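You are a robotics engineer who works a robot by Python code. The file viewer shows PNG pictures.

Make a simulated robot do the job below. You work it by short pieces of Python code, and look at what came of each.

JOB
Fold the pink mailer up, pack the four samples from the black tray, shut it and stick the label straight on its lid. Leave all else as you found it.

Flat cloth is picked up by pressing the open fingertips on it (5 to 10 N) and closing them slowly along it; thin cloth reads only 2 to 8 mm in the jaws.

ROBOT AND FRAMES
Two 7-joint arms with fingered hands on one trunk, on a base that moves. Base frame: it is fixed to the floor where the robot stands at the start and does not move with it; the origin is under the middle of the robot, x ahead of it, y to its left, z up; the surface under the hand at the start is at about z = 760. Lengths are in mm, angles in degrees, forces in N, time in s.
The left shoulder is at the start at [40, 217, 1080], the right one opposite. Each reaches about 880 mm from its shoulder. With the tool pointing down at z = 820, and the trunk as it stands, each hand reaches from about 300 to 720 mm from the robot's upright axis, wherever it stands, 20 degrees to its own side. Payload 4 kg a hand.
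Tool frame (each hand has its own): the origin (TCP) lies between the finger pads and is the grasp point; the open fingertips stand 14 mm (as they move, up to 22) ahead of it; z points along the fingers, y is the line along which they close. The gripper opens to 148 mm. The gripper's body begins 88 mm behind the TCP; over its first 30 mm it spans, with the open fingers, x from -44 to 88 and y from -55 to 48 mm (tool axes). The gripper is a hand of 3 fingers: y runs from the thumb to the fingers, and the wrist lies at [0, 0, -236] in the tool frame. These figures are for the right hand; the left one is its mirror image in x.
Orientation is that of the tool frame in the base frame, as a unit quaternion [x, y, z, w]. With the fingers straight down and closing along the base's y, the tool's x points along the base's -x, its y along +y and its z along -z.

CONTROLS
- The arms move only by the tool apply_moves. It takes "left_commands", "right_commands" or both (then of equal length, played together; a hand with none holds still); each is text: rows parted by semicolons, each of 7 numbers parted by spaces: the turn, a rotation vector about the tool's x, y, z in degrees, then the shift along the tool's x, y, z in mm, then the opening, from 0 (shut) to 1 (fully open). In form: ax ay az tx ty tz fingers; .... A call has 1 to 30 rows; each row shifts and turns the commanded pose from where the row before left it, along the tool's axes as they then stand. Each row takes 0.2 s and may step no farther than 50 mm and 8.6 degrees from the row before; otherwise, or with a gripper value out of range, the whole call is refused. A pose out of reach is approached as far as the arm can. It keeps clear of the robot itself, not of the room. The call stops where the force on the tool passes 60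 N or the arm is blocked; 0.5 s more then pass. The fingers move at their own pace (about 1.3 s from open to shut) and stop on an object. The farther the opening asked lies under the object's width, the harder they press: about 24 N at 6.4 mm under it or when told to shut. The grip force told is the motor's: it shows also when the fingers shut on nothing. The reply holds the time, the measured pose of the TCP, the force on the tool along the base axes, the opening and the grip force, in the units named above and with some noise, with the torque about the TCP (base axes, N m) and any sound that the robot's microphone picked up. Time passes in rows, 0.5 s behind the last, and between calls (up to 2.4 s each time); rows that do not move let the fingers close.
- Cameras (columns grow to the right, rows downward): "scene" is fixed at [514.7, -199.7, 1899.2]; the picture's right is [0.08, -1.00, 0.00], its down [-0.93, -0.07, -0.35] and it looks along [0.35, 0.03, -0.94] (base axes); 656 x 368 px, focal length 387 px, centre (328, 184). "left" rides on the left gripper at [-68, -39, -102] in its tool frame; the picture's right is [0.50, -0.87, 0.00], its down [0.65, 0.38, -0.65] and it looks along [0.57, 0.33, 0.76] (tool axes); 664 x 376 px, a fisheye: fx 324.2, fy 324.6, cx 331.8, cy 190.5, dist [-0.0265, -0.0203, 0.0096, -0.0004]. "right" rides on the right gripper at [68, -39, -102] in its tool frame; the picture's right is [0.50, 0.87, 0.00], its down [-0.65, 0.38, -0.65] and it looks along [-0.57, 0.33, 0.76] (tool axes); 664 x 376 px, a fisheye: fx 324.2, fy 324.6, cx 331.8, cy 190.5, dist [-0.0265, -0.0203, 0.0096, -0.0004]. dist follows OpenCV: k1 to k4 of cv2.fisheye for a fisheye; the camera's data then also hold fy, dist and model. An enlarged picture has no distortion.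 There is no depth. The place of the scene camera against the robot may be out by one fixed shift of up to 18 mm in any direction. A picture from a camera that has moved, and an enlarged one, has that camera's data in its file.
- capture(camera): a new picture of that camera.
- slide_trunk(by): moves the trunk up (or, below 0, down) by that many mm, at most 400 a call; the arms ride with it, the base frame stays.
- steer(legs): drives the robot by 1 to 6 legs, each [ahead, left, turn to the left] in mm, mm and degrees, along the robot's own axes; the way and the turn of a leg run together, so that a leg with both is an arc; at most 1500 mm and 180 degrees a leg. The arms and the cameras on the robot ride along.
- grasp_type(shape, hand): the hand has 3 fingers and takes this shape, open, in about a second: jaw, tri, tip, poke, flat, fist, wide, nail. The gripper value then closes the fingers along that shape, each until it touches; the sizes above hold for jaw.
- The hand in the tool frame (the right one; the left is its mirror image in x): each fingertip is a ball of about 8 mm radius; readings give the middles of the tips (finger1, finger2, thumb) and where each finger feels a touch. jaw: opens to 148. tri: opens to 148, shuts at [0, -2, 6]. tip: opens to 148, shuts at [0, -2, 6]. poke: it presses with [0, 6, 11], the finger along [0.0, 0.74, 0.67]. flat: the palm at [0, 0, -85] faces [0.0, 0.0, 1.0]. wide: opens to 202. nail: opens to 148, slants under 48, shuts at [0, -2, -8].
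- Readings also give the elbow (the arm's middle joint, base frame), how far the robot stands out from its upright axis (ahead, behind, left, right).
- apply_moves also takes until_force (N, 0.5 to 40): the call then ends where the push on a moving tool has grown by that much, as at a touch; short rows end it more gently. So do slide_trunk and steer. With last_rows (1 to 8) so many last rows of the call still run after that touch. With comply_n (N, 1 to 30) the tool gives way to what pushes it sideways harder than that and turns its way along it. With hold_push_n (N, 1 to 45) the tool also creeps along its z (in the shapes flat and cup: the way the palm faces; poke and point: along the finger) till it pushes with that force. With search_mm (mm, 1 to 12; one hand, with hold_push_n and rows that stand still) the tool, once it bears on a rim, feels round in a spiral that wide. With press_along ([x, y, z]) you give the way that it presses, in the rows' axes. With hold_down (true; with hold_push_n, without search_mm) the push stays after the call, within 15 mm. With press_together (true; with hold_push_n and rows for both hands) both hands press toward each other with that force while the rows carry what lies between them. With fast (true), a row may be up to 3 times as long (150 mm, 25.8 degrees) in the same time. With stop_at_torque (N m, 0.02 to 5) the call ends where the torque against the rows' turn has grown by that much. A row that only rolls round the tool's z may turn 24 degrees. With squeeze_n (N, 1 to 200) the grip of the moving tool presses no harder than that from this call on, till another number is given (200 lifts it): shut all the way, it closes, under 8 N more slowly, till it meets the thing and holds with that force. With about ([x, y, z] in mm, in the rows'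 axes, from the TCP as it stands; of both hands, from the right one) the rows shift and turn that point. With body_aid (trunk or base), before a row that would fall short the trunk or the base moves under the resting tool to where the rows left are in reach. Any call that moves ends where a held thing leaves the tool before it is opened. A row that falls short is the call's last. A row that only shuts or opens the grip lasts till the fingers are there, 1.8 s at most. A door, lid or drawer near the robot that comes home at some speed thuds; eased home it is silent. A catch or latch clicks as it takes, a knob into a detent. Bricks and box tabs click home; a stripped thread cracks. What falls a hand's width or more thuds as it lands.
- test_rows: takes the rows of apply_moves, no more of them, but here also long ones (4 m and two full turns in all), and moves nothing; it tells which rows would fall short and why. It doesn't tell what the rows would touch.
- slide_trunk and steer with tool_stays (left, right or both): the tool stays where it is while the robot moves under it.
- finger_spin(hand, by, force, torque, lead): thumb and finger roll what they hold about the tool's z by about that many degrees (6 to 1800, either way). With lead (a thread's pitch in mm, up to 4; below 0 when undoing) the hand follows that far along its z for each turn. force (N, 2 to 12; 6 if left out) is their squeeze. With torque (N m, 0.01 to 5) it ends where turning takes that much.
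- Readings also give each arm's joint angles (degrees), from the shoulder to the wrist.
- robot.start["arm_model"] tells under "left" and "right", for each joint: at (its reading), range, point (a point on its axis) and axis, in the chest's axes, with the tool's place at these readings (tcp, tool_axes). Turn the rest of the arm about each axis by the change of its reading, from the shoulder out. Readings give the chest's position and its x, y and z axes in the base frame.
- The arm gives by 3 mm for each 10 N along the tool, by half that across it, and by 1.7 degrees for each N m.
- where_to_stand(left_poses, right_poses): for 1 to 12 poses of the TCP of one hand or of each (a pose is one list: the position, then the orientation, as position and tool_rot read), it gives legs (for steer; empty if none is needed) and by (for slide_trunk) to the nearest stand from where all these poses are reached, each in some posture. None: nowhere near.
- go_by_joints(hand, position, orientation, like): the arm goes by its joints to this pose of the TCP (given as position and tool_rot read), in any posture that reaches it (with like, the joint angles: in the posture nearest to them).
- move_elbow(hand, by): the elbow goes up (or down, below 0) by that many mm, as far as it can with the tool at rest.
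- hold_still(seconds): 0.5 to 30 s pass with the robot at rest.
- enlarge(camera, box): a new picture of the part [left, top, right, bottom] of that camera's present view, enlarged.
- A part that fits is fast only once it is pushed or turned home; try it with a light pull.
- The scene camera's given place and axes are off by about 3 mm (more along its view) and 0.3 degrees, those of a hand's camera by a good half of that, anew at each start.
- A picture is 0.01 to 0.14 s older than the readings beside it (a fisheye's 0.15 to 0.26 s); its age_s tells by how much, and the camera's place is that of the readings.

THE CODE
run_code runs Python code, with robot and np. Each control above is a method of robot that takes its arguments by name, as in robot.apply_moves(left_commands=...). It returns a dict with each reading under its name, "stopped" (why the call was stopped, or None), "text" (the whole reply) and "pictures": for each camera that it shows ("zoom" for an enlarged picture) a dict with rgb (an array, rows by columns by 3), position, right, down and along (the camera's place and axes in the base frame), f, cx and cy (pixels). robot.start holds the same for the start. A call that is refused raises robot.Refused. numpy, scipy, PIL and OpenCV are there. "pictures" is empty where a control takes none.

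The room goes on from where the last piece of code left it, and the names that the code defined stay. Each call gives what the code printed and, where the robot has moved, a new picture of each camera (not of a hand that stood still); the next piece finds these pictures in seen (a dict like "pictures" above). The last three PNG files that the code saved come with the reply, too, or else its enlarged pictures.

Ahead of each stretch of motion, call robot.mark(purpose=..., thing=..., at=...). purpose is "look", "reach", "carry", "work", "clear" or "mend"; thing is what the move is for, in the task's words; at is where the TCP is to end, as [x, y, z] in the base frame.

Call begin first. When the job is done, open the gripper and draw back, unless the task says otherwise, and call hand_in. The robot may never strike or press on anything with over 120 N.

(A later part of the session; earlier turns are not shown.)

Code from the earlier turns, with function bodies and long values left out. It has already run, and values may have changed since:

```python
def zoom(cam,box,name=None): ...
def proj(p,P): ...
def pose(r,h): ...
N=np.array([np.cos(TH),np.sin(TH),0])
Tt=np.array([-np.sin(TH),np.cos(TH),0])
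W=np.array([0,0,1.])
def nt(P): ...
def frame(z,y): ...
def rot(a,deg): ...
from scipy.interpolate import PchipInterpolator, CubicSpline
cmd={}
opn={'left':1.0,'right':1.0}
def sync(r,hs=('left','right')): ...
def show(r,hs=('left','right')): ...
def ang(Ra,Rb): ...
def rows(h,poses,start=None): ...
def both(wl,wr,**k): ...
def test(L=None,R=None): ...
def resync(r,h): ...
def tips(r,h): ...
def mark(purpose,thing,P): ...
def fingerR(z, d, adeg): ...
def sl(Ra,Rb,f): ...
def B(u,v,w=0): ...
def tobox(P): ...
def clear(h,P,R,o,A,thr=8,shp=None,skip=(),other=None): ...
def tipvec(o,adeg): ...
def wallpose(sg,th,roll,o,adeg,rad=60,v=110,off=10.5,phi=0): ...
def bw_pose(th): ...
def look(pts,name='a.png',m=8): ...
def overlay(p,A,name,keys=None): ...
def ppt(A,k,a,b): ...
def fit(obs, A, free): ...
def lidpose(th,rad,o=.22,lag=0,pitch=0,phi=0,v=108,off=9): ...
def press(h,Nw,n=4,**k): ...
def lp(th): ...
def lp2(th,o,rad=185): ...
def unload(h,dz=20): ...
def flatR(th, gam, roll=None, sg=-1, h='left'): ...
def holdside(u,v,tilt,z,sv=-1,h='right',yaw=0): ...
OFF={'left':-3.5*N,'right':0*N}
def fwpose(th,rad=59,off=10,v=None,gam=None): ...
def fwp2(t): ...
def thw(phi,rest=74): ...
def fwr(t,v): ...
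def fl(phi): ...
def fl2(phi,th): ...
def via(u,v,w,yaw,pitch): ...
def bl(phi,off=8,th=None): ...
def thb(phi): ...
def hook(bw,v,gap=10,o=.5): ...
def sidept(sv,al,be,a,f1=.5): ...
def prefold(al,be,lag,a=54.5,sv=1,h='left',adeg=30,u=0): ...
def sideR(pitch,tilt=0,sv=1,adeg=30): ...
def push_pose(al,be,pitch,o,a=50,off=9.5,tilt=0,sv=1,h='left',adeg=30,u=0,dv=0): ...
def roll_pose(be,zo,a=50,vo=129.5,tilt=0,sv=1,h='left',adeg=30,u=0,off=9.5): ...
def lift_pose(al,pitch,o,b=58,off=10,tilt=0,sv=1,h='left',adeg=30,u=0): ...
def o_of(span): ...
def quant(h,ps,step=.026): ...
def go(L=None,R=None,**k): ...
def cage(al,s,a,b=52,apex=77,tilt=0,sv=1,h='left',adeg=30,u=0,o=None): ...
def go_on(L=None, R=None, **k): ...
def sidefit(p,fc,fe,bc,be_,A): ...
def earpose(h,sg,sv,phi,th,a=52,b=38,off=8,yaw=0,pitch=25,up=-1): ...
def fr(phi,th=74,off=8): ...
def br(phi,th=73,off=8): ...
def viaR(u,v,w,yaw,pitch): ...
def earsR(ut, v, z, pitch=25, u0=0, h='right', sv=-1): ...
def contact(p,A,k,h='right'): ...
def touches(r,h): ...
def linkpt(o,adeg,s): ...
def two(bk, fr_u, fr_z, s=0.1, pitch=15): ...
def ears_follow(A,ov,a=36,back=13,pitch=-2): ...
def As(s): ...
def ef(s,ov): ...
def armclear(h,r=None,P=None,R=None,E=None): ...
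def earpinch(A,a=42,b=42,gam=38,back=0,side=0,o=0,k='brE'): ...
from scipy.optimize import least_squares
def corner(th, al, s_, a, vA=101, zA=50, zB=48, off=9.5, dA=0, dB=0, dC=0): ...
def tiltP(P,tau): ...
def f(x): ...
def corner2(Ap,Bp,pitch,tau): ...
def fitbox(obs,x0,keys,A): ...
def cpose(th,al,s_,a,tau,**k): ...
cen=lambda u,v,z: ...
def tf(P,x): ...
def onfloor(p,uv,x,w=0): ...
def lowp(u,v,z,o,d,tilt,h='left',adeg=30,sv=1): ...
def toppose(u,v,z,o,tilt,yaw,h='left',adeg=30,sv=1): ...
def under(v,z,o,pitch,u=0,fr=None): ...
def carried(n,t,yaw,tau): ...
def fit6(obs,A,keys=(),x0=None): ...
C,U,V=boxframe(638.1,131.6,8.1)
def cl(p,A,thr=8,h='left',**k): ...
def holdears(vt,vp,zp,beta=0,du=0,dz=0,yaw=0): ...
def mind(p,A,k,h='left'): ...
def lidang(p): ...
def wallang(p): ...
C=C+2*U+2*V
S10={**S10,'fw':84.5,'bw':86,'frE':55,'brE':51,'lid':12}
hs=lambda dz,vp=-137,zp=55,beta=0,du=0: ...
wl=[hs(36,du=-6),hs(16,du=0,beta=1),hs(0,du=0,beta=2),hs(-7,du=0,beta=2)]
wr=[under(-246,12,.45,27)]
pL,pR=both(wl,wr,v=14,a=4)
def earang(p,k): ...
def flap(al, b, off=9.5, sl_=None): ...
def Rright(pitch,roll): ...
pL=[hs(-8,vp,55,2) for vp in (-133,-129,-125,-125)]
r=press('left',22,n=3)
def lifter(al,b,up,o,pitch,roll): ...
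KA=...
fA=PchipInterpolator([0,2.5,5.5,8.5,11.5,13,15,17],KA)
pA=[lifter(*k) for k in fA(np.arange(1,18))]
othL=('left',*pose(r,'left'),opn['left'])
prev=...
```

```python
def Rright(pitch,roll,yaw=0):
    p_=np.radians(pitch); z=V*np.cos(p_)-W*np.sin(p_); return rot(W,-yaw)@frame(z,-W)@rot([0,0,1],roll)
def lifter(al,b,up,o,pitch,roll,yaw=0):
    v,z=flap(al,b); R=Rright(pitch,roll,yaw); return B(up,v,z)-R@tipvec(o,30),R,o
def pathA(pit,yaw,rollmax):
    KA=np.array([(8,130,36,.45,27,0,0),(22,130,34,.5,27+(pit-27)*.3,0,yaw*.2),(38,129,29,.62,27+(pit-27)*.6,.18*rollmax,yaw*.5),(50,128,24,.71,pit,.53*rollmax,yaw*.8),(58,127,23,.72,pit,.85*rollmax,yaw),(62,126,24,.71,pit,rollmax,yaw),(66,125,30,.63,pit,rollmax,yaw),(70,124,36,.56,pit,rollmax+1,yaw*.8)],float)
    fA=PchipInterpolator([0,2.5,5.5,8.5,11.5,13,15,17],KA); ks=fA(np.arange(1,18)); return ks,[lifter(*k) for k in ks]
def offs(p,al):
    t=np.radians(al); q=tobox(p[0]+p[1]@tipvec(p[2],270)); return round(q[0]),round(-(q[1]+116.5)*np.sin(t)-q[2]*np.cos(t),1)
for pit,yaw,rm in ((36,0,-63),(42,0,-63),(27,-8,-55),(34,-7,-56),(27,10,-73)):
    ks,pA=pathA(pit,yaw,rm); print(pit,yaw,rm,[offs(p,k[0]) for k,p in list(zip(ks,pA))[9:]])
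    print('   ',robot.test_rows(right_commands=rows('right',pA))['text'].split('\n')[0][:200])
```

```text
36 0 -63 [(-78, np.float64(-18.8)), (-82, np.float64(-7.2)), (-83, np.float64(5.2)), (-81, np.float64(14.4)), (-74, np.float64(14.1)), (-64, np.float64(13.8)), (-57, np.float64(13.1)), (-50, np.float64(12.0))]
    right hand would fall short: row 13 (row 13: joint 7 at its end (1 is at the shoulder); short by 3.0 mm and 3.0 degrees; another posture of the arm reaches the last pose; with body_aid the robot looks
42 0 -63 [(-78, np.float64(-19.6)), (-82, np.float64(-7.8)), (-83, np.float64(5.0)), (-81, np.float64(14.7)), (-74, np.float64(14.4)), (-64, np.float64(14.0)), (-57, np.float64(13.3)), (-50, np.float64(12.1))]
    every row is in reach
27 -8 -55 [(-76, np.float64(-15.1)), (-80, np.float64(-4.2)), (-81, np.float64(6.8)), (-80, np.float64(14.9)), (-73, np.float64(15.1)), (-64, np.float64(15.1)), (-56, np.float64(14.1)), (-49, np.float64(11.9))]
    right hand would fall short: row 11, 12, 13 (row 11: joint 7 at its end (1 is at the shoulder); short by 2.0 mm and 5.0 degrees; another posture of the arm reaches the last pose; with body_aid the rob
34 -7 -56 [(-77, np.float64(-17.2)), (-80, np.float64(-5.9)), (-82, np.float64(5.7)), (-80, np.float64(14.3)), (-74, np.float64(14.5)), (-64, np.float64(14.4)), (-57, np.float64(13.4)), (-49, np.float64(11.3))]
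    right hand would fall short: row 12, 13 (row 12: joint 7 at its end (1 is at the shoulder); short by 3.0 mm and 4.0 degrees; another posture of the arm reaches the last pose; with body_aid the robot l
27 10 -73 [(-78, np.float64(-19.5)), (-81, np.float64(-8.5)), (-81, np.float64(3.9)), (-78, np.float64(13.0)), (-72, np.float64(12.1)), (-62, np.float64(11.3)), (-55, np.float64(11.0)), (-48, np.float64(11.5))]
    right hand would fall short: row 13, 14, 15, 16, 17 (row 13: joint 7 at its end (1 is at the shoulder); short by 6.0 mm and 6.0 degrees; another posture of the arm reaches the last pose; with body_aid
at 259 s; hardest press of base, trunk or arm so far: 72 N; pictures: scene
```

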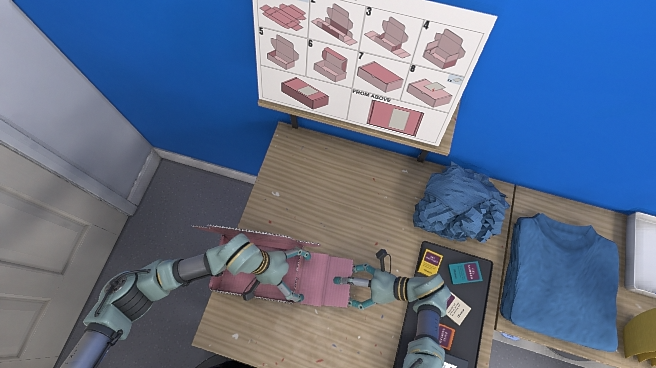

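```python
ks,pA=pathA(42,0,-63)
prev=cmd['right']
for k,p in zip(ks,pA):
    c_=clear('right',*p,{**S10,'ro':k[0],'lid':4,'frE':98,'brE':98},thr=5,other=othL)
    print(round(k[0]),round(ang(prev[1],p[1]),1),c_,end=' | '); prev=p
mark('work','the right side wall of the mailer',pA[-1][0])
r=go(R=pA,squeeze_n=8); print(touches(r,'right'),touches(r,'left'),[tobox(t).round() for t in tips(r,'right')],armclear('right',r))
ps=look([B(u,v,w) for u in(-90,110) for v in (-260,140) for w in (0,130)],'a.png')
```

```text
14 1.9 ['ri:f150.3 -2'] | 19 1.8 ['ri:f150.3 -1'] | 25 1.7 ['ri:f30.3 -0'] | 30 3.6 ['ri:f30.3 0'] | 36 5.2 ['ri:f30.3 0'] | 40 5.8 ['ri:tip30 0'] | 45 7.8 ['ri:tip30 0'] | 48 8.3 ['ri:tip30 0'] | 52 7.2 ['ri:tip30 1'] | 54 6.8 ['ri:tip30 1'] | 57 6.6 ['ri:tip30 0'] | 59 7.1 ['ri:tip30 0'] | 62 5.6 ['ri:tip30 0'] | 64 0.0 ['ri:tip30 0'] | 66 0.0 ['ri:tip30 0'] | 68 0.3 ['ri:tip30 0'] | 70 0.7 ['ri:tip30 0'] | t 263.1 stopped: None
  right P [ 633.1 -190.6  858.4] nt [658.89 -54.81 858.4 ] F(n,t,w) [-0.86 -1.72 -0.1 ] tq [ 0.03  0.03 -0.02] w 83.6 g 0.0 q [  77.   46.  -89.   74.  -71.   80. -169.]
     err [-1.72  0.47 -0.42] [-0.31 -0.28 -0.  ]
  >> left_still pressing with: 22
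  >> left_touch: [[-60.6, 27.3, -16.1], [53.9, 38.9, 15.0], [3.1, -55.0, 13.9]]
  >> right_touch: [[47.2, 22.2, 14.9], -, -]
  >> right joints allow a turn about the tool's z of: [360.0, 0.0]
  >> hardest press of base, trunk or arm so far: 72 N
  >> stops so far: 1
[array([  34. , -157.4,  110.7]), None, None] [array([ -63.5, -109.8,   67.6]), array([  50.5, -134.2,   42.4]), array([ -1.4, -50.1,   2. ])] [array([  36., -167.,  113.]), array([  -5., -219.,   56.]), array([ -52., -169.,  111.])] [149. 207.]
at 263 s; hardest press of base, trunk or arm so far: 72 N; pictures: scene, right, a.png
```

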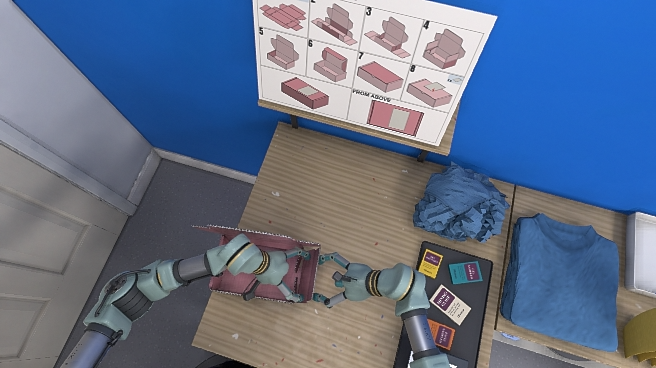

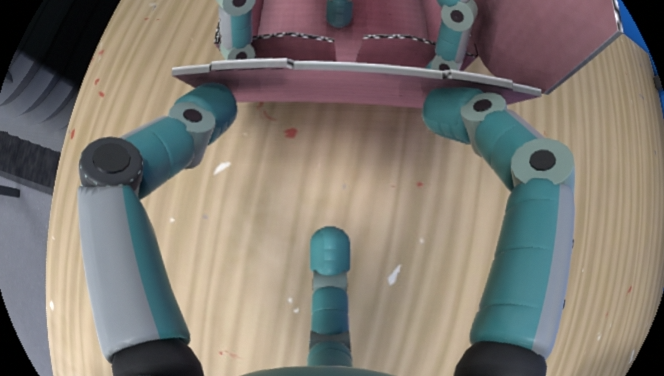

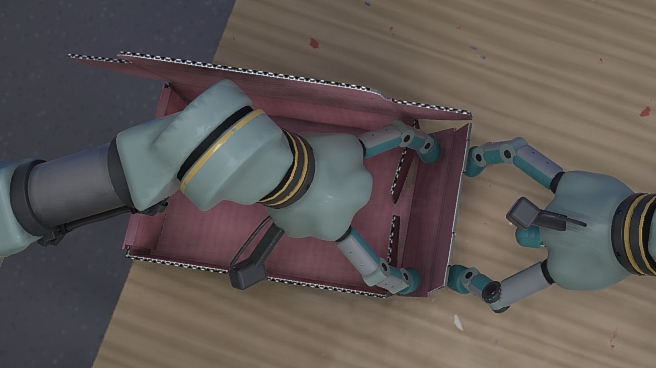

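```python
def cageR(Tv,Tz,Fv,Fz,u0=-4):
    T=B(u0,Tv,Tz); F=B(u0,Fv,Fz); d=F-T; s=np.linalg.norm(d); d/=s
    z=np.cross(U,d); z*=np.sign(z@(V-W)); R=fingerR(z,d,150); o=(s/1.5-8)/74
    return F-R@tipvec(o,150),R,o
KR=np.array([(-167,113,-219,56,-8),(-158,117,-208,60,-8),(-143,121,-192,63,-7),(-124,123,-172,63,-6),(-106,123,-154,62,-5),(-84.5,114,-135,56,-4),(-71,101,-126.5,50,-4),
             (-62,80,-126.5,42,-4),(-63,57,-126.5,36,-4),(-71,39,-126.5,30,-4),(-82,25,-126.5,25,-4)],float)
fR=PchipInterpolator([0,3,5,7,10,13,15,18,21,23.5,26],KR)
pRall=[cageR(*k) for k in fR(np.arange(1,27))]
KL=np.array([(-125,55),(-120,68),(-110,80),(-96,86),(-82,76),(-68,55),(-58,32)],float)
fL=PchipInterpolator([0,1.5,3,5,7.5,10,13],KL)
pLall=[holdears(-40,k[0],k[1],2,0,-8) for k in fL(np.arange(1,14))]
def Aof(k):
    Tv,Tz=k[:2]
    if Tv<-124: return {**S10,'ro':np.degrees(np.arctan2(Tz,-(Tv+116.5)))+4.3,'lid':11,'bw':85,'frE':90,'brE':90}
    d=np.array([Tv+115.3,Tz-70]); s_=np.degrees(np.arctan2(d[1],d[0]))-np.degrees(np.arcsin(9.5/np.linalg.norm(d)))
    return {**S10,'ro':91,'rs':89-s_,'lid':11,'bw':85,'frE':90,'brE':90}
pv,pw=cmd['right'],cmd['left']
for i,(k,p) in enumerate(zip(fR(np.arange(1,27)),pRall)):
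    A=Aof(k); l=pLall[min(i,12)]; lm=(l[0]-OFF['left']+8*W-8*V,l[1],l[2])
    print(i+1,round(A['ro']),round(A.get('rs',0)),'R',round(ang(pv[1],p[1]),1),round(p[2],2),[c for c in clear('right',*p,A,thr=6,other=('left',*lm)) if c[:2] not in('ri','ro')],'| L',round(ang(pw[1],l[1]),1),round(l[2],2),[c for c in clear('left',*lm,A,thr=8) if c[:2] not in('fl','ta')]); pv,pw=p,l
test(R=pRall); test(L=pLall)
```

```text
1 71 0 R 2.0 0.58 [] | L 6.1 0.78 ['frE:f150.3 3', 'brE:f30.3 1', 'lid:f30.1 4', 'rF:f30.2 5', 'tuck:wrist 1', 'ro:tip30 -2', 'rs:tip150 0', 'ri:tip150 4']
2 73 0 R 0.4 0.58 [] | L 5.7 0.79 ['frE:f150.3 4', 'brE:f30.3 2', 'lid:f30.1 3', 'rF:f30.2 4', 'tuck:wrist 3', 'ro:tip30 4', 'rs:tip30 4', 'ri:tip150 5']
3 75 0 R 0.5 0.57 [] | L 6.0 0.79 ['frE:tip150 6', 'brE:tip30 3', 'lid:f30.1 3', 'rF:f30.2 4', 'tuck:wrist 4']
4 78 0 R 0.4 0.57 [] | L 4.7 0.77 ['brE:tip30 6', 'lid:f30.1 3', 'rF:f30.3 7', 'tuck:wrist 6']
5 82 0 R 0.6 0.58 [] | L 3.9 0.75 ['lid:f30.1 3']
6 86 0 R 1.0 0.58 [] | L 2.2 0.7 ['fw:cam 5', 'lid:f30.1 4']
7 91 0 R 0.6 0.58 [] | L 1.2 0.63 ['fw:cam 0', 'lid:f30.1 5']
8 91 7 R 0.2 0.58 [] | L 1.1 0.56 ['fw:cam -6', 'lid:f30.1 6']
9 91 13 R 0.2 0.59 [] | L 0.4 0.47 ['fw:cam -10']
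10 91 19 R 0.1 0.59 [] | L 0.3 0.37 ['fw:cam -11']
11 91 27 R 0.3 0.59 [] | L 1.0 0.29 ['fw:cam -11']
12 91 35 R 0.9 0.59 [] | L 2.0 0.22 ['fw:cam -11']
13 91 44 R 1.6 0.58 [] | L 4.1 0.15 ['fw:cam -11']
14 91 54 R 2.6 0.58 [] | L 0.0 0.15 ['fw:cam -11']
15 91 64 R 3.8 0.57 ['frE:tip150 5'] | L 0.0 0.15 ['fw:cam -11']
16 91 73 R 4.4 0.58 ['frE:tip150 5'] | L 0.0 0.15 ['fw:cam -11', 'ri:f150.1 4']
17 91 81 R 4.1 0.58 ['frE:tip150 5'] | L 0.0 0.15 ['fw:cam -11', 'ri:f150.1 -6']
18 91 88 R 3.6 0.57 ['frE:tip150 5', 'hand:tip270 3'] | L 0.0 0.15 ['fw:cam -11', 'ri:f150.2 -11']
19 91 97 R 3.7 0.54 ['frE:tip150 5', 'hand:tip270 -0'] | L 0.0 0.15 ['fw:cam -11', 'ri:f150.2 -11']
20 91 105 R 4.2 0.52 ['frE:tip150 5', 'hand:tip30 -4'] | L 0.0 0.15 ['fw:cam -11', 'ri:f150.2 -11']
21 91 113 R 4.3 0.49 ['frE:tip150 5', 'hand:tip30 -8'] | L 0.0 0.15 ['fw:cam -11', 'ri:f30.3 -10']
22 91 121 R 3.8 0.46 ['frE:tip150 5', 'hand:tip30 -10'] | L 0.0 0.15 ['fw:cam -11', 'ri:f30.3 -9']
23 91 130 R 3.5 0.42 ['frE:tip150 5', 'hand:tip30 -9'] | L 0.0 0.15 ['fw:cam -11', 'ri:tip30 -6']
24 91 138 R 3.5 0.38 ['frE:tip150 4', 'hand:f30.3 -6'] | L 0.0 0.15 ['fw:cam -11', 'ri:tip30 3']
25 91 145 R 3.6 0.34 ['frE:tip150 4', 'hand:f30.2 -5'] | L 0.0 0.15 ['fw:cam -11']
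26 91 152 R 3.8 0.29 ['frE:tip150 4', 'hand:f30.2 -3'] | L 0.0 0.15 ['fw:cam -11']
test 26 right hand would fall short: row 21, 22, 23, 24, 25, 26 (row 21: the arm would meet the other arm; short by 4.0 mm and 3.0 degrees; another posture of the arm reaches the last pose; with body_aid the robot looks for a place from which the rows are in reach)
right fingertips at the last pose, as now bent (base frame): [[688.0, -76.0, 784.0], [639.0, -147.0, 785.0], [600.0, -70.0, 784.0]]
test 13 every row is in reach
left fingertips at the last pose, as now bent (base frame): [[593.0, -69.0, 799.0], [700.0, -75.0, 794.0], [647.0, -21.0, 730.0]]
at 263 s; hardest press of base, trunk or arm so far: 72 N; pictures: scene
```

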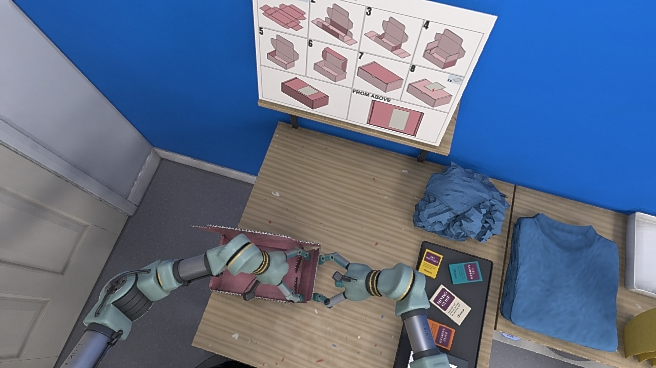

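```python
KL=np.array([(-125,55,2),(-120,68,2),(-110,80,3),(-98,82,4),(-87,68,7),(-76,46,9),(-63,27,9)],float)
fL=PchipInterpolator([0,1.5,3,5,7.5,10,13],KL)
pLall=[holdears(-40,k[0],k[1],k[2],0,-8) for k in fL(np.arange(1,14))]
pw=cmd['left']
for i,(k,p) in enumerate(zip(fR(np.arange(1,17)),pRall)):
    A=Aof(k); l=pLall[min(i,12)]; lm=(l[0]-OFF['left']+5*W-4*V,l[1],l[2])
    print(i+1,round(A['ro']),round(A.get('rs',0)),[c for c in clear('right',*p,A,thr=10,other=('left',*lm)) if c[:2] in('ha','li','rF','tu')],'| L',round(ang(pw[1],l[1]),1),round(l[2],2),[c for c in clear('left',*lm,A,thr=8) if c[:2] not in('fl','ta')]); pw=l
test(L=pLall,R=pRall[:13])
```

```text
1 71 0 [] | L 6.1 0.78 ['frE:f150.3 -2', 'brE:f30.3 -4', 'lid:f30.1 4', 'rF:f30.2 6', 'tuck:wrist 2', 'ro:tip30 1', 'rs:tip150 5']
2 73 0 [] | L 5.9 0.79 ['frE:f150.3 -0', 'brE:f30.3 -3', 'lid:f30.1 3', 'rF:f30.2 4', 'tuck:wrist 2', 'ro:tip30 7', 'rs:tip30 7']
3 75 0 [] | L 5.9 0.79 ['frE:tip150 4', 'brE:tip30 -2', 'lid:f30.1 1', 'rF:f30.3 5', 'tuck:wrist 1']
4 78 0 [] | L 3.3 0.76 ['frE:tip150 6', 'brE:tip30 1', 'lid:f30.1 1', 'lF:wrist 5', 'rF:f30.3 7', 'tuck:wrist 1']
5 82 0 [] | L 2.9 0.73 ['brE:tip30 5', 'lid:f30.1 0', 'lF:wrist 1', 'tuck:wrist 1']
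6 86 0 [] | L 1.5 0.68 ['brE:tip30 8', 'lid:wrist -2', 'lF:wrist -2', 'tuck:wrist 0']
7 91 0 ['rF:f30.1 10'] | L 1.5 0.61 ['lid:wrist -5', 'lF:wrist -6', 'tuck:wrist -3']
8 91 7 ['rF:f30.1 9'] | L 1.5 0.53 ['lid:wrist -8', 'lF:wrist -10', 'tuck:wrist -6']
9 91 13 ['rF:f30.1 9'] | L 2.6 0.44 ['lid:wrist -13', 'lF:wrist -13', 'tuck:wrist -10']
10 91 19 ['rF:f30.1 8'] | L 2.9 0.35 ['bw:f30.1 5', 'lid:wrist -16', 'lF:wrist -16', 'tuck:wrist -15']
11 91 27 ['rF:f30.1 8'] | L 2.5 0.28 ['bw:f30.1 6', 'lid:wrist -16', 'lF:wrist -16', 'tuck:wrist -16']
12 91 35 ['rF:f30.1 8'] | L 2.8 0.21 ['lid:wrist -17', 'lF:wrist -15', 'tuck:wrist -17']
13 91 44 ['rF:f30.1 8'] | L 2.8 0.15 ['lid:wrist -18', 'lF:wrist -12', 'tuck:wrist -18']
14 91 54 ['lid:f30.1 9', 'rF:f30.1 9'] | L 0.0 0.15 ['lid:wrist -18', 'lF:wrist -12', 'tuck:wrist -18']
15 91 64 ['lid:f30.1 9', 'rF:f30.1 10'] | L 0.0 0.15 ['lid:wrist -18', 'lF:wrist -12', 'tuck:wrist -18', 'ri:f150.1 4']
16 91 73 ['lid:f30.1 10', 'hand:tip270 7'] | L 0.0 0.15 ['lid:wrist -18', 'lF:wrist -12', 'tuck:wrist -18', 'ri:f150.1 -7']
test 13 every row is in reach
left fingertips at the last pose, as now bent (base frame): [[596.0, -78.0, 796.0], [702.0, -85.0, 778.0], [646.0, -15.0, 736.0]]
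right fingertips at the last pose, as now bent (base frame): [[687.0, -88.0, 873.0], [639.0, -135.0, 817.0], [599.0, -83.0, 873.0]]
at 263 s; hardest press of base, trunk or arm so far: 72 N; pictures: scene
```

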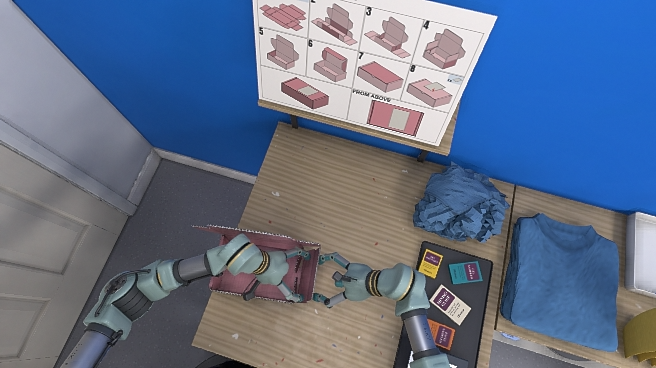

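```python
mark('work','the right side wall of the mailer',pRall[6][0])
r=go(L=pLall[:7],R=pRall[:7]); print(touches(r,'right'),touches(r,'left'),[tobox(t).round() for t in tips(r,'right')],[tobox(t).round() for t in tips(r,'left')])
ps=look([B(u,v,w) for u in(-90,110) for v in (-200,140) for w in (0,130)],'a.png')
```

```text
t 265.9 stopped: None
  left P [650.3 -69.9 806.3] nt [650.62  66.83 806.3 ] F(n,t,w) [-0.06 -1.14  9.9 ] tq [ 0.01 -0.26  0.03] w 77.0 g 1.3 q [  44.   16.  -45.   83. -124.   80.  117.]
     err [-0.35 -0.3  -1.07] [-1.31 -0.23 -0.42]
  right P [ 635.6 -146.1  866.4] nt [652.09 -10.76 866.4 ] F(n,t,w) [-1.08 -1.15 -0.6 ] tq [0.05 0.05 0.04] w 82.6 g 0.1 q [  75.   44.  -86.   78.  -70.   76. -162.]
     err [-2.22 -0.07 -1.35] [-0.52 -0.21 -0.08]
  >> left_touch: [-, [55.9, 27.2, -9.1], [4.7, -42.4, 13.3]]
  >> right_touch: [-, -, [5.6, -52.8, 13.4]]
  >> left joints allow a turn about the tool's z of: [290.0, -80.0]
  >> right joints allow a turn about the tool's z of: [360.0, -10.0]
  >> hardest press of base, trunk or arm so far: 72 N
  >> stops so far: 1
[None, None, array([ -51.2, -114.7,  121. ])] [None, array([ 59.7, -77.6,  66.4]), array([  1.6, -53. ,   3.2])] [array([  35., -126.,  121.]), array([  -8., -172.,   63.]), array([ -50., -124.,  121.])] [array([-42., -88.,  67.]), array([ 44., -89.,  59.]), array([ -2., -47.,   9.])]
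at 266 s; hardest press of base, trunk or arm so far: 72 N; pictures: scene, right, left, a.png
```

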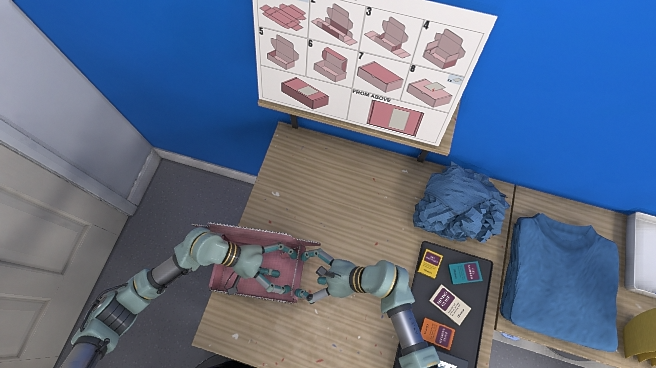

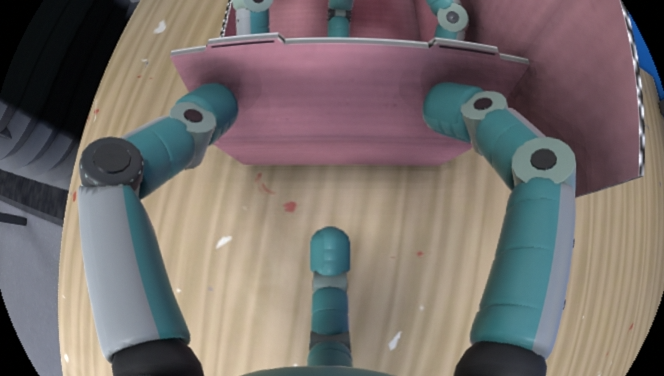

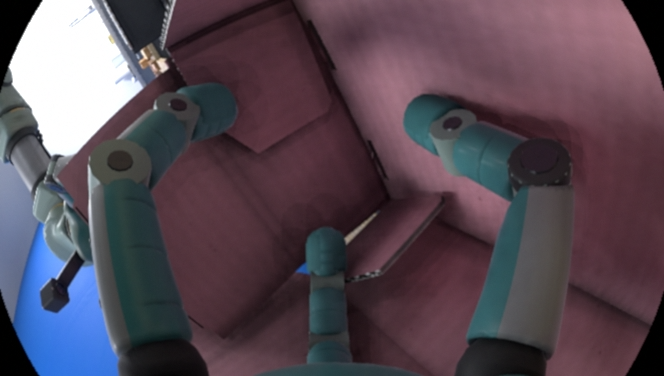

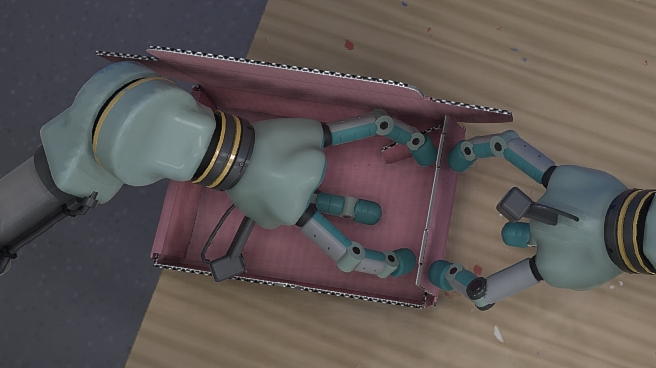

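```python
opn['left']=.52
ks=[(-89,72,4),(-92,79,2),(-92,86,0),(-88,88,0)]
pL=[holdears(-40,k[0],k[1],k[2],0,-8) for k in ks]
for l in pL: lm=(l[0]-OFF['left']+3*W-3*V,l[1],l[2]); print(round(l[2],2),[tobox(lm[0]+lm[1]@tipvec(l[2],a)).round().tolist() for a in (30,150)],[c for c in clear('left',*lm,{**S10,'ro':91,'brE':135,'frE':90,'bw':85},thr=8) if c[:2] not in('fl','ta')])
mark('mend','the back right ear of the mailer',pL[-1][0])
r=go_on(L=pL); print(touches(r,'left'),[tobox(t).round() for t in tips(r,'left')])
ps=look([B(u,v,w) for u in(-90,110) for v in (-200,140) for w in (0,130)],'a.png')
```

```text
0.61 [[50.0, -92.0, 64.0], [-41.0, -92.0, 70.0]] ['fw:cam 5', 'brE:f30.3 -8', 'lid:wrist 1', 'lF:wrist -0', 'tuck:wrist 3']
0.67 [[53.0, -95.0, 72.0], [-48.0, -95.0, 76.0]] ['fw:cam 3', 'brE:tip30 -2', 'lid:f30.1 4', 'lF:wrist 7']
0.73 [[53.0, -95.0, 81.0], [-53.0, -95.0, 81.0]] ['fw:cam -1', 'brE:tip30 6', 'lid:f30.1 7']
0.72 [[53.0, -91.0, 83.0], [-53.0, -91.0, 83.0]] ['fw:cam -5', 'brE:tip30 8', 'lid:f30.1 7']
t 267.3 stopped: None
  left P [645.  -67.6 820.6] nt [644.96  67.98 820.6 ] F(n,t,w) [ 0.18 -2.31 16.2 ] tq [0.3  0.11 0.04] w 105.4 g 0.0 q [  39.   17.  -41.   89. -123.   74.  115.]
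     err [-0.68  0.48  2.64] [-0.82  0.5  -0.18]
  >> left_touch: [-, -, [1.6, -58.9, 13.3]]
  >> right_touch: [-, -, [5.5, -54.0, 14.4]]
  >> left joints allow a turn about the tool's z of: [290.0, -80.0]
  >> hardest press of base, trunk or arm so far: 72 N
  >> stops so far: 1
[None, None, array([ -3. , -47.4,   2.1])] [array([-58., -87.,  83.]), array([ 50., -87.,  83.]), array([ -5., -44.,  11.])]
at 267 s; hardest press of base, trunk or arm so far: 72 N; pictures: scene, left, a.png
```

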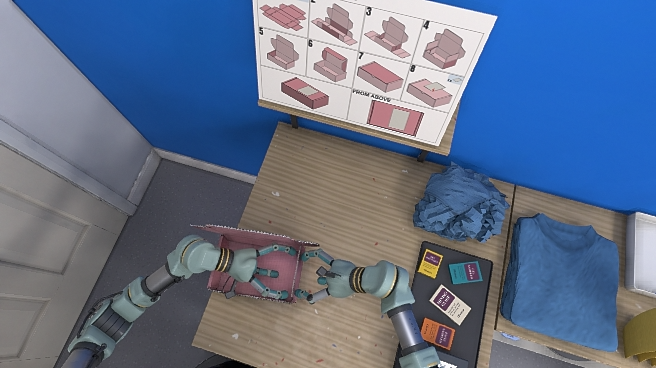

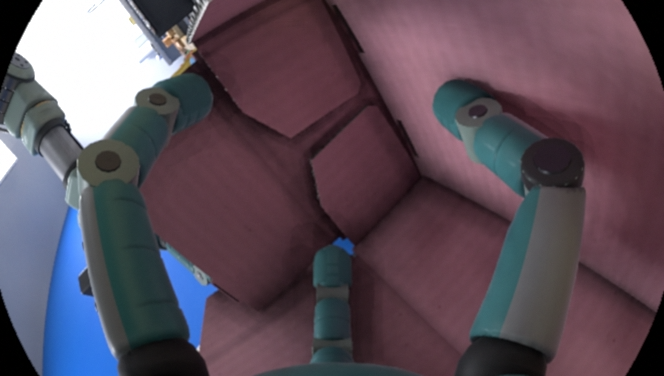

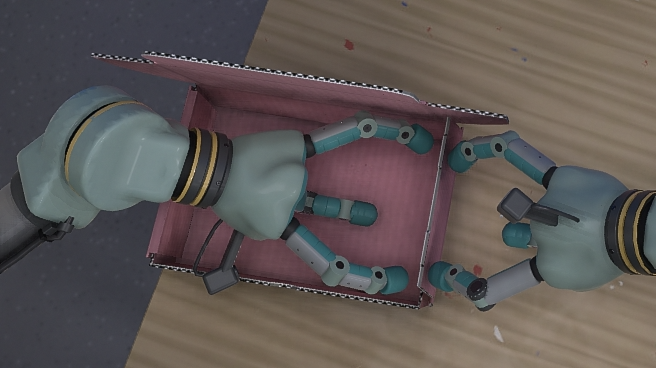

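```python
KL=np.array([(-88,88,0),(-84,70,6),(-76,48,9),(-63,27,9)],float); fL=PchipInterpolator([0,2.5,5,8],KL)
pL=[holdears(-40,k[0],k[1],k[2],0,-10) for k in fL(np.arange(1,9))]
pL=[(p[0],p[1],(p[2]+q[2])/2) for p,q in zip(pL,[(0,0,.72)]+pL[:-1])]+[pL[-1]]*2
pR=[pRall[6]]*3+pRall[7:14]
mark('work','the right inner wall of the mailer',pR[-1][0])
r=go(L=pL,R=pR); print(touches(r,'right'),touches(r,'left'),[tobox(t).round() for t in tips(r,'right')],[tobox(t).round() for t in tips(r,'left')])
ps=look([B(u,v,w) for u in(-90,110) for v in (-200,140) for w in (0,130)],'a.png')
```

```text
t 269.9 stopped: None
  left P [648.9 -48.5 772.6] nt [644.8   87.47 772.6 ] F(n,t,w) [-1.01  2.85  7.5 ] tq [ 0.1  -0.02  0.02] w 24.2 g 0.0 q [  51.   16.  -54.   79. -129.   88.  120.]
     err [-0.37  4.61 -4.14] [-0.74  0.55 -0.11]
  right P [ 642.  -100.2  854.3] nt [648.8   35.47 854.3 ] F(n,t,w) [ 0.3  -2.39  1.5 ] tq [ 0.1  -0.07 -0.1 ] w 87.6 g 0.1 q [  76.   40.  -89.   83.  -75.   68. -149.]
     err [-0.93  0.28 -0.62] [-0.28 -0.32 -0.5 ]
  >> left_touch: [-, -, [3.8, -9.1, 2.6]]
  >> right_touch: [[44.9, 31.2, 14.7], -, -]
  >> left joints allow a turn about the tool's z of: [300.0, -70.0]
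  >> right joints allow a turn about the tool's z of: [360.0, -20.0]
  >> hardest press of base, trunk or arm so far: 72 N
  >> stops so far: 1
[array([ 44.7, -72.4, 100.2]), None, None] [None, None, array([  0.9, -41.1,   3.4])] [array([ 41., -76., 109.]), array([  -5., -131.,   52.]), array([-49., -76., 108.])] [array([-12., -51.,  17.]), array([  8., -51.,  14.]), array([ -3., -42.,  10.])]
at 270 s; hardest press of base, trunk or arm so far: 72 N; pictures: scene, right, left, a.png
```

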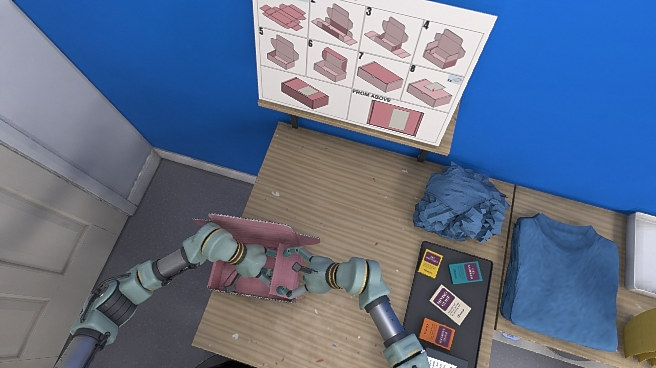

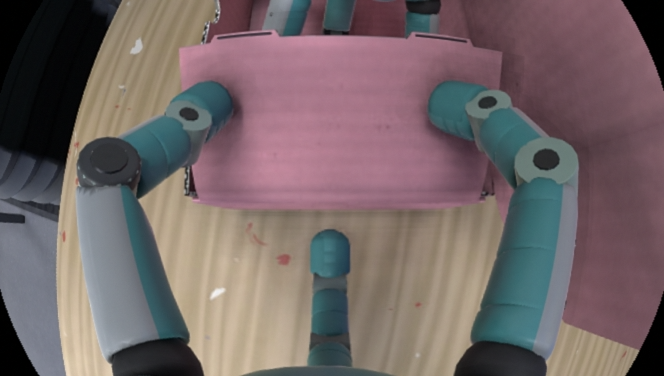

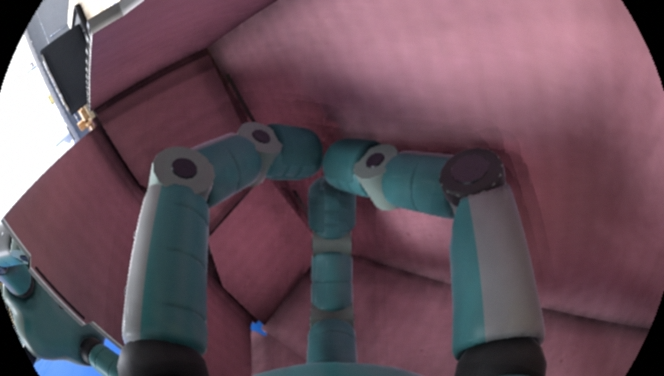

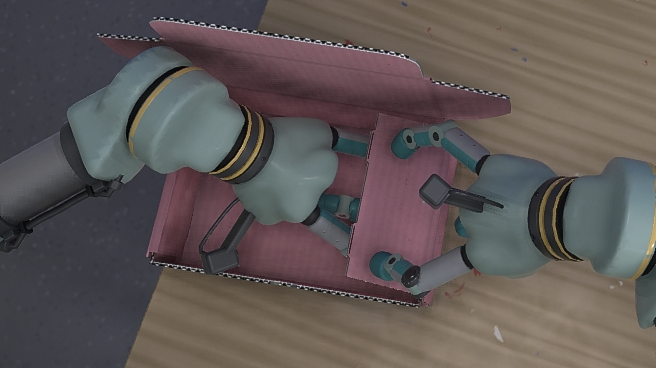

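```python
resync(r,'left'); P0,R0=cmd['left']; o=opn['left']
pL=[(P0+8*W+2*V,R0,o),(P0+12*W+22*V,R0,o),(P0+10*W+44*V,R0,o),(P0+2*W+52*V,R0,o),(P0-6*W+52*V,R0,o),(P0-9*W+52*V,R0,o)]
pR=[pRall[13],pRall[14],pRall[14]]+pRall[15:23]
print(cl(pL[3],{**S10,'ro':91,'rs':100},12))
mark('work','the right inner wall of the mailer',pR[-1][0])
r=go(L=pL,R=pR,squeeze_n=10); print(touches(r,'right'),touches(r,'left'),[tobox(t).round() for t in tips(r,'right')],[tobox(t).round() for t in tips(r,'left')])
ps=look([B(u,v,w) for u in(-90,110) for v in (-200,140) for w in (0,130)],'a.png')
```

```text
['floor:f270.2 -11', 'fw:cam 5', 'flE:cam 1', 'bw:f30.1 9', 'blE:palm 8', 'lid:wrist -9', 'lF:wrist -20', 'tuck:wrist 5', 'lo:cam 0', 'ls:cam -3', 'li:cam -3', 'table:f270.2 -10']
t 272.9 stopped: stopped in row 11 (right hand): the force on the tool passed its limit at 61 N (the readings are from after the stop); the commanded pose is now the measured one
  left P [652.7  -6.8 788.8] nt [639.85 129.05 788.8 ] F(n,t,w) [-6.08 -8.45 23.2 ] tq [-0.03  0.12  0.04] w 24.2 g 0.1 q [  50.   22.  -53.   83. -126.   89.  117.]
     err [ 0.4  -9.04 27.21] [-1.31 -0.68 -0.62]
  right P [649.8 -86.3 840.8] nt [653.54  50.69 840.8 ] F(n,t,w) [ 0.87 -0.73  8.4 ] tq [ 0.26 -0.03  0.  ] w 61.2 g 8.2 q [  92.   27. -106.   87.  -98.   73. -124.]
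     err [ 6.22  4.64 35.33] [ 4.79 -1.2   0.36]
  >> left_touch: [-, -, [4.9, -21.0, 14.4]]
  >> right_touch: [[33.2, 10.8, 13.1], -, [4.6, -39.3, 13.1]]
  >> left joints allow a turn about the tool's z of: [290.0, -80.0]
  >> right joints allow a turn about the tool's z of: [320.0, -50.0]
  >> hardest press of base, trunk or arm so far: 72 N
  >> stops so far: 2, the hardest at 61 N
  >> stopped in row 11 (right hand): the force on the tool passed its limit at 61 N (the readings are from after the stop); the commanded pose is now the measured one
[array([ 27.8, -58.1,  74. ]), None, array([-29.9, -58.2,  73.2])] [None, None, array([0.6, 2.3, 2.9])] [array([ 31., -64.,  81.]), array([   3., -116.,   67.]), array([-31., -64.,  80.])] [array([-18., -16.,  32.]), array([ 15., -16.,  26.]), array([-3.,  8., 11.])]
at 273 s; hardest force stop 61 N; hardest press of base, trunk or arm so far: 72 N; pictures: scene, right, left, a.png
```

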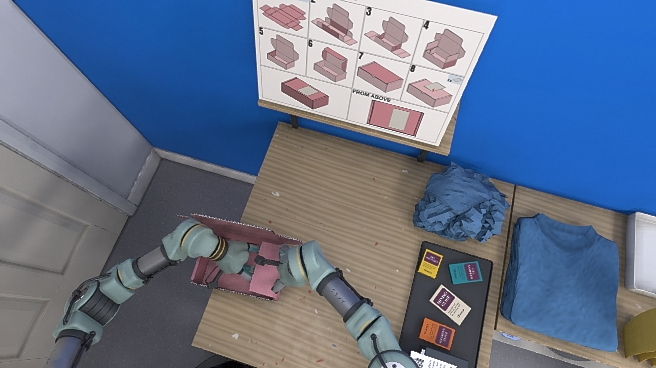

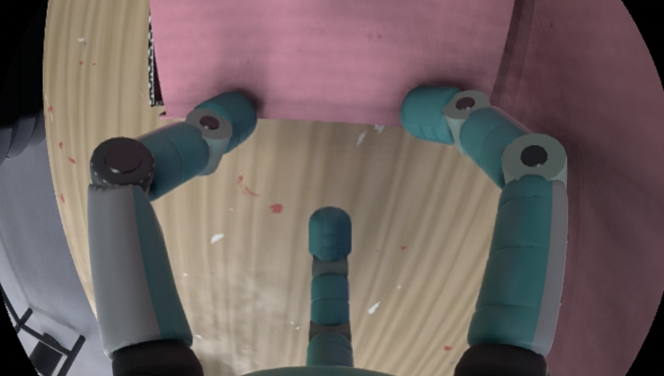

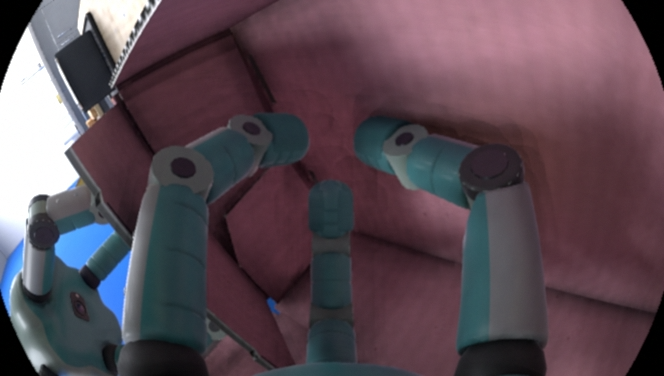

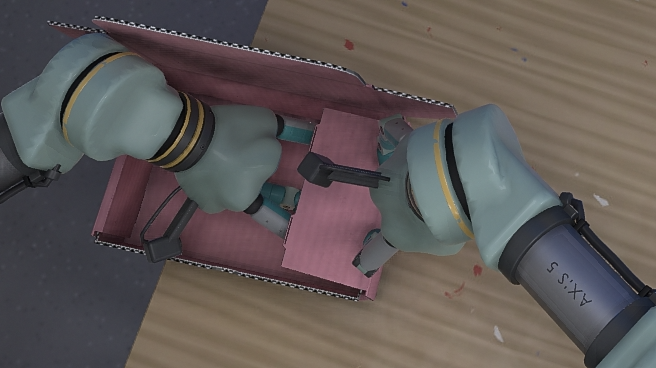

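```python
print(r['text'][:1200])
pl=seen['left']; pr=seen['right']
pz=zoom('left',[0,60,330,376],'b.png')
obs=[(ps,(93,235),'fw',(70,113.5)),(ps,(357,300),'fw',(70,-113.5)),(ps,(375,301),'ro',(70,-73.5)),(ps,(283,266),'ri',(68,-66)),(ps,(324,108),'ri',(68,66)),
     (pl,(232,30),'floor',(-70.5,-112)),(pl,(325,225),'floor',(70.5,-112)),(pl,(66,153),'ri',(68,-66)),(pr,(160,114),'ro',(70,-73.5))]
S11={**S10,'fw':85,'bw':85,'ro':91,'rs':90,'ri':0,'frE':90,'brE':90}
def fit3(obs,A,keys):
    def tf3(P,x): return C+rot(W,x[0])@(P-C)+x[1]*U+x[2]*V
    def f(x):
        Ax={**A,**dict(zip(keys,x[3:]))}
        return np.concatenate([proj(p,tf3(ppt(Ax,k,*ab),x))-uv for p,uv,k,ab in obs])
    s=least_squares(f,[0,0,30]+[A[k] for k in keys],loss='soft_l1',f_scale=2); print(s.x.round(1),s.fun.round(1).reshape(-1,2).tolist()); return s.x
x=fit3(obs,S11,['fw','ro','rs'])
```

```text
clock: 272.9
left_position: [652.7, -6.8, 788.8]
left_tool_rot: [0.939, -0.015, -0.086, 0.332]
left_ft_force: [-7.7, -7.0, 23.2]
left_torque: [-0.01, 0.12, 0.04]
left_width: 24.2
left_grip_force: 0.1
left_shape: jaw
left_fingertips: [[-17.5, 9.8, 6.2], [16.2, 9.2, 6.6], [-0.1, -20.6, 5.7]]
left_touch: [-, -, [4.9, -21.0, 14.4]]
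left_joint angles: [50.2, 21.5, -52.6, 82.9, -125.6, 89.2, 117.4]
left_elbow: [519.9, 358.1, 930.2]
right_position: [649.8, -86.3, 840.8]
right_tool_rot: [0.872, 0.469, 0.079, -0.113]
right_ft_force: [0.7, -0.9, 8.4]
right_torque: [0.25, -0.08, 0.0]
right_width: 61.2
right_grip_force: 8.2
right_shape: jaw
right_fingertips: [[31.8, 15.7, 4.5], [-29.0, 17.5, 3.4], [0.8, -37.8, 5.0]]
right_touch: [[33.2, 10.8, 13.1], -, [4.6, -39.3, 13.1]]
right_joint angles: [91.7, 27.3, -106.1, 86.9, -97.7, 73.4, -123.5]
right_elbow: [436.7, -325.1, 1140.7]
left joints allow a turn about the tool's z of: [290.0, -80.0]
right joints allow a turn about the tool's z of: [320.0, -50.0]
trunk travel left (down, up): [-311.0, 195.0]
robot x, y, heading: [138.8, 100.0, -11.7]
stands out: [602.0, 276.0, 408.0, 435.0]
chest position: [141.9, 99.5, 1138.3]
chest axes: [[0.9786, -0.2056
[-4.5  6.3 49.3 87.2 89.3 69.2] [[3.8, 1.6], [2.0, -0.3], [-10.8, -2.5], [-4.1, 0.5], [0.9, 0.7], [4.6, -6.0], [11.9, -3.4], [1.0, 1.3], [-2.4, 4.8]]
at 274 s; hardest press of base, trunk or arm so far: 72 N; pictures: b.png
```

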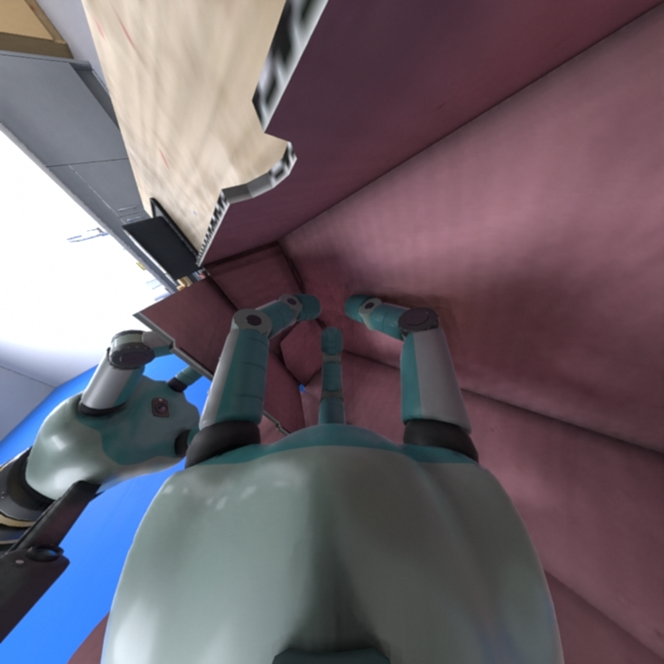

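```python
C=C+x[1]*U+x[2]*V; U,V=rot(W,x[0])@U,rot(W,x[0])@V; print(nt(C),np.degrees(np.arctan2(U@Tt,U@N)))
resync(r,'left'); resync(r,'right'); opn['right']=.42
print([tobox(t).round() for t in tips(r,'right')],[tobox(t).round() for t in tips(r,'left')])
KR=np.array([(-112,90,-162,66,-3),(-101,102,-150,61,-3),(-86,107,-137,55,-3),(-73,102,-128,50,-3)],float)
fR=PchipInterpolator([1,2.5,4,6],KR); pR=[cageR(*k) for k in fR(np.arange(1,7))]
P0,R0=cmd['right']; pR=[((P0+pR[0][0])/2,sl(R0,pR[0][1],.5),.43)]+pR
pv=cmd['right']; othL=('left',*pose(r,'left'),.15)
for p in pR: print(round(ang(pv[1],p[1]),1),round(p[2],2),tobox(p[0]).round(),clear('right',*p,{**S11,'rs':62,'lid':4},thr=6,other=othL)); pv=p
test(R=pR)
```

```text
[639.06 183.53 762.  ] 3.5856542566874494
[array([  34., -111.,   81.]), array([  10., -165.,   67.]), array([ -28., -116.,   80.])] [array([-19., -67.,  32.]), array([ 14., -65.,  26.]), array([ -6., -42.,  11.])]
5.5 0.43 [   2. -132.   82.] ['ro:tip270 5', 'rs:tip270 2', 'ri:tip30 1']
5.5 0.39 [  -3. -131.   87.] []
10.8 0.44 [  -3. -125.   92.] []
6.1 0.5 [  -3. -117.   94.] []
3.0 0.55 [  -3. -107.   94.] []
0.1 0.57 [  -3. -101.   92.] []
2.1 0.57 [ -3. -95.  89.] ['ro:tip150 3', 'ri:tip270 0']
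test 7 every row is in reach
right fingertips at the last pose, as now bent (base frame): [[674.0, -38.0, 855.0], [641.0, -71.0, 819.0], [617.0, -28.0, 856.0]]
at 274 s; hardest press of base, trunk or arm so far: 72 N; pictures: scene, right
```

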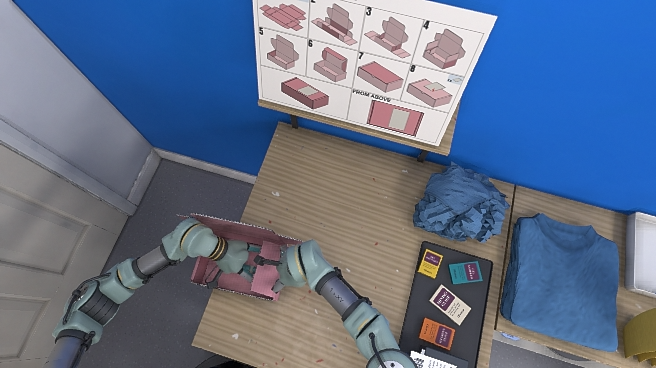

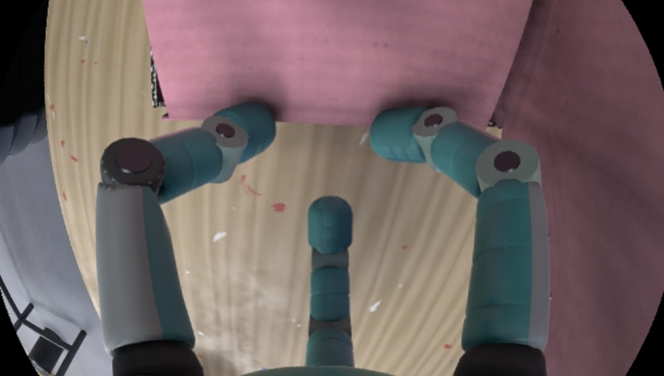

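```python
r=robot.hold_still(seconds=0.5); show(r); print(touches(r,'right'),[tobox(t).round() for t in tips(r,'right')],[tobox(t).round() for t in tips(r,'left')])
ps=look([B(u,v,w) for u in(-90,110) for v in (-200,140) for w in (0,130)],'a.png'); overlay(ps,{**S11,'rs':55,'lid':4},'b.png',['ro','ri','fw','floor'])
```

```text
t 274.0 stopped: None
  left P [653.2  -5.7 787.1] nt [640.11 130.23 787.1 ] F(n,t,w) [-5.09 -2.51 20.  ] tq [0.02 0.11 0.03] w 21.2 g 0.1 q [  50.   22.  -52.   83. -126.   89.  117.]
     err [-0.34  1.17  3.16] [0.13 0.29 0.13]
  right P [649.2 -88.4 841.9] nt [653.39  48.51 841.9 ] F(n,t,w) [ 2.12 -8.04  9.1 ] tq [0.2  0.09 0.  ] w 60.0 g 0.0 q [  92.   27. -107.   87.  -98.   74. -123.]
     err [-0.53 -2.57  3.56] [-1.11  0.36 -0.23]
  >> left_mean force: [-4.48, -3.15, 22.04]
  >> left_touch: [-, -, [5.0, -20.4, 14.8]]
  >> right_mean force: [-0.2, -7.29, 8.46]
  >> right_touch: [[32.8, 14.9, 13.8], -, [4.6, -40.8, 14.1]]
  >> hardest press of base, trunk or arm so far: 72 N
  >> stops so far: 2, the hardest at 61 N
[array([  33.2, -109.6,   73.2]), None, array([ -29.2, -111.2,   73.1])] [array([  36., -115.,   81.]), array([   9., -171.,   65.]), array([ -29., -119.,   80.])] [array([-19., -66.,  30.]), array([ 15., -64.,  24.]), array([ -5., -43.,   9.])]
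at 274 s; hardest press of base, trunk or arm so far: 72 N; pictures: scene, right, a.png, b.png
```

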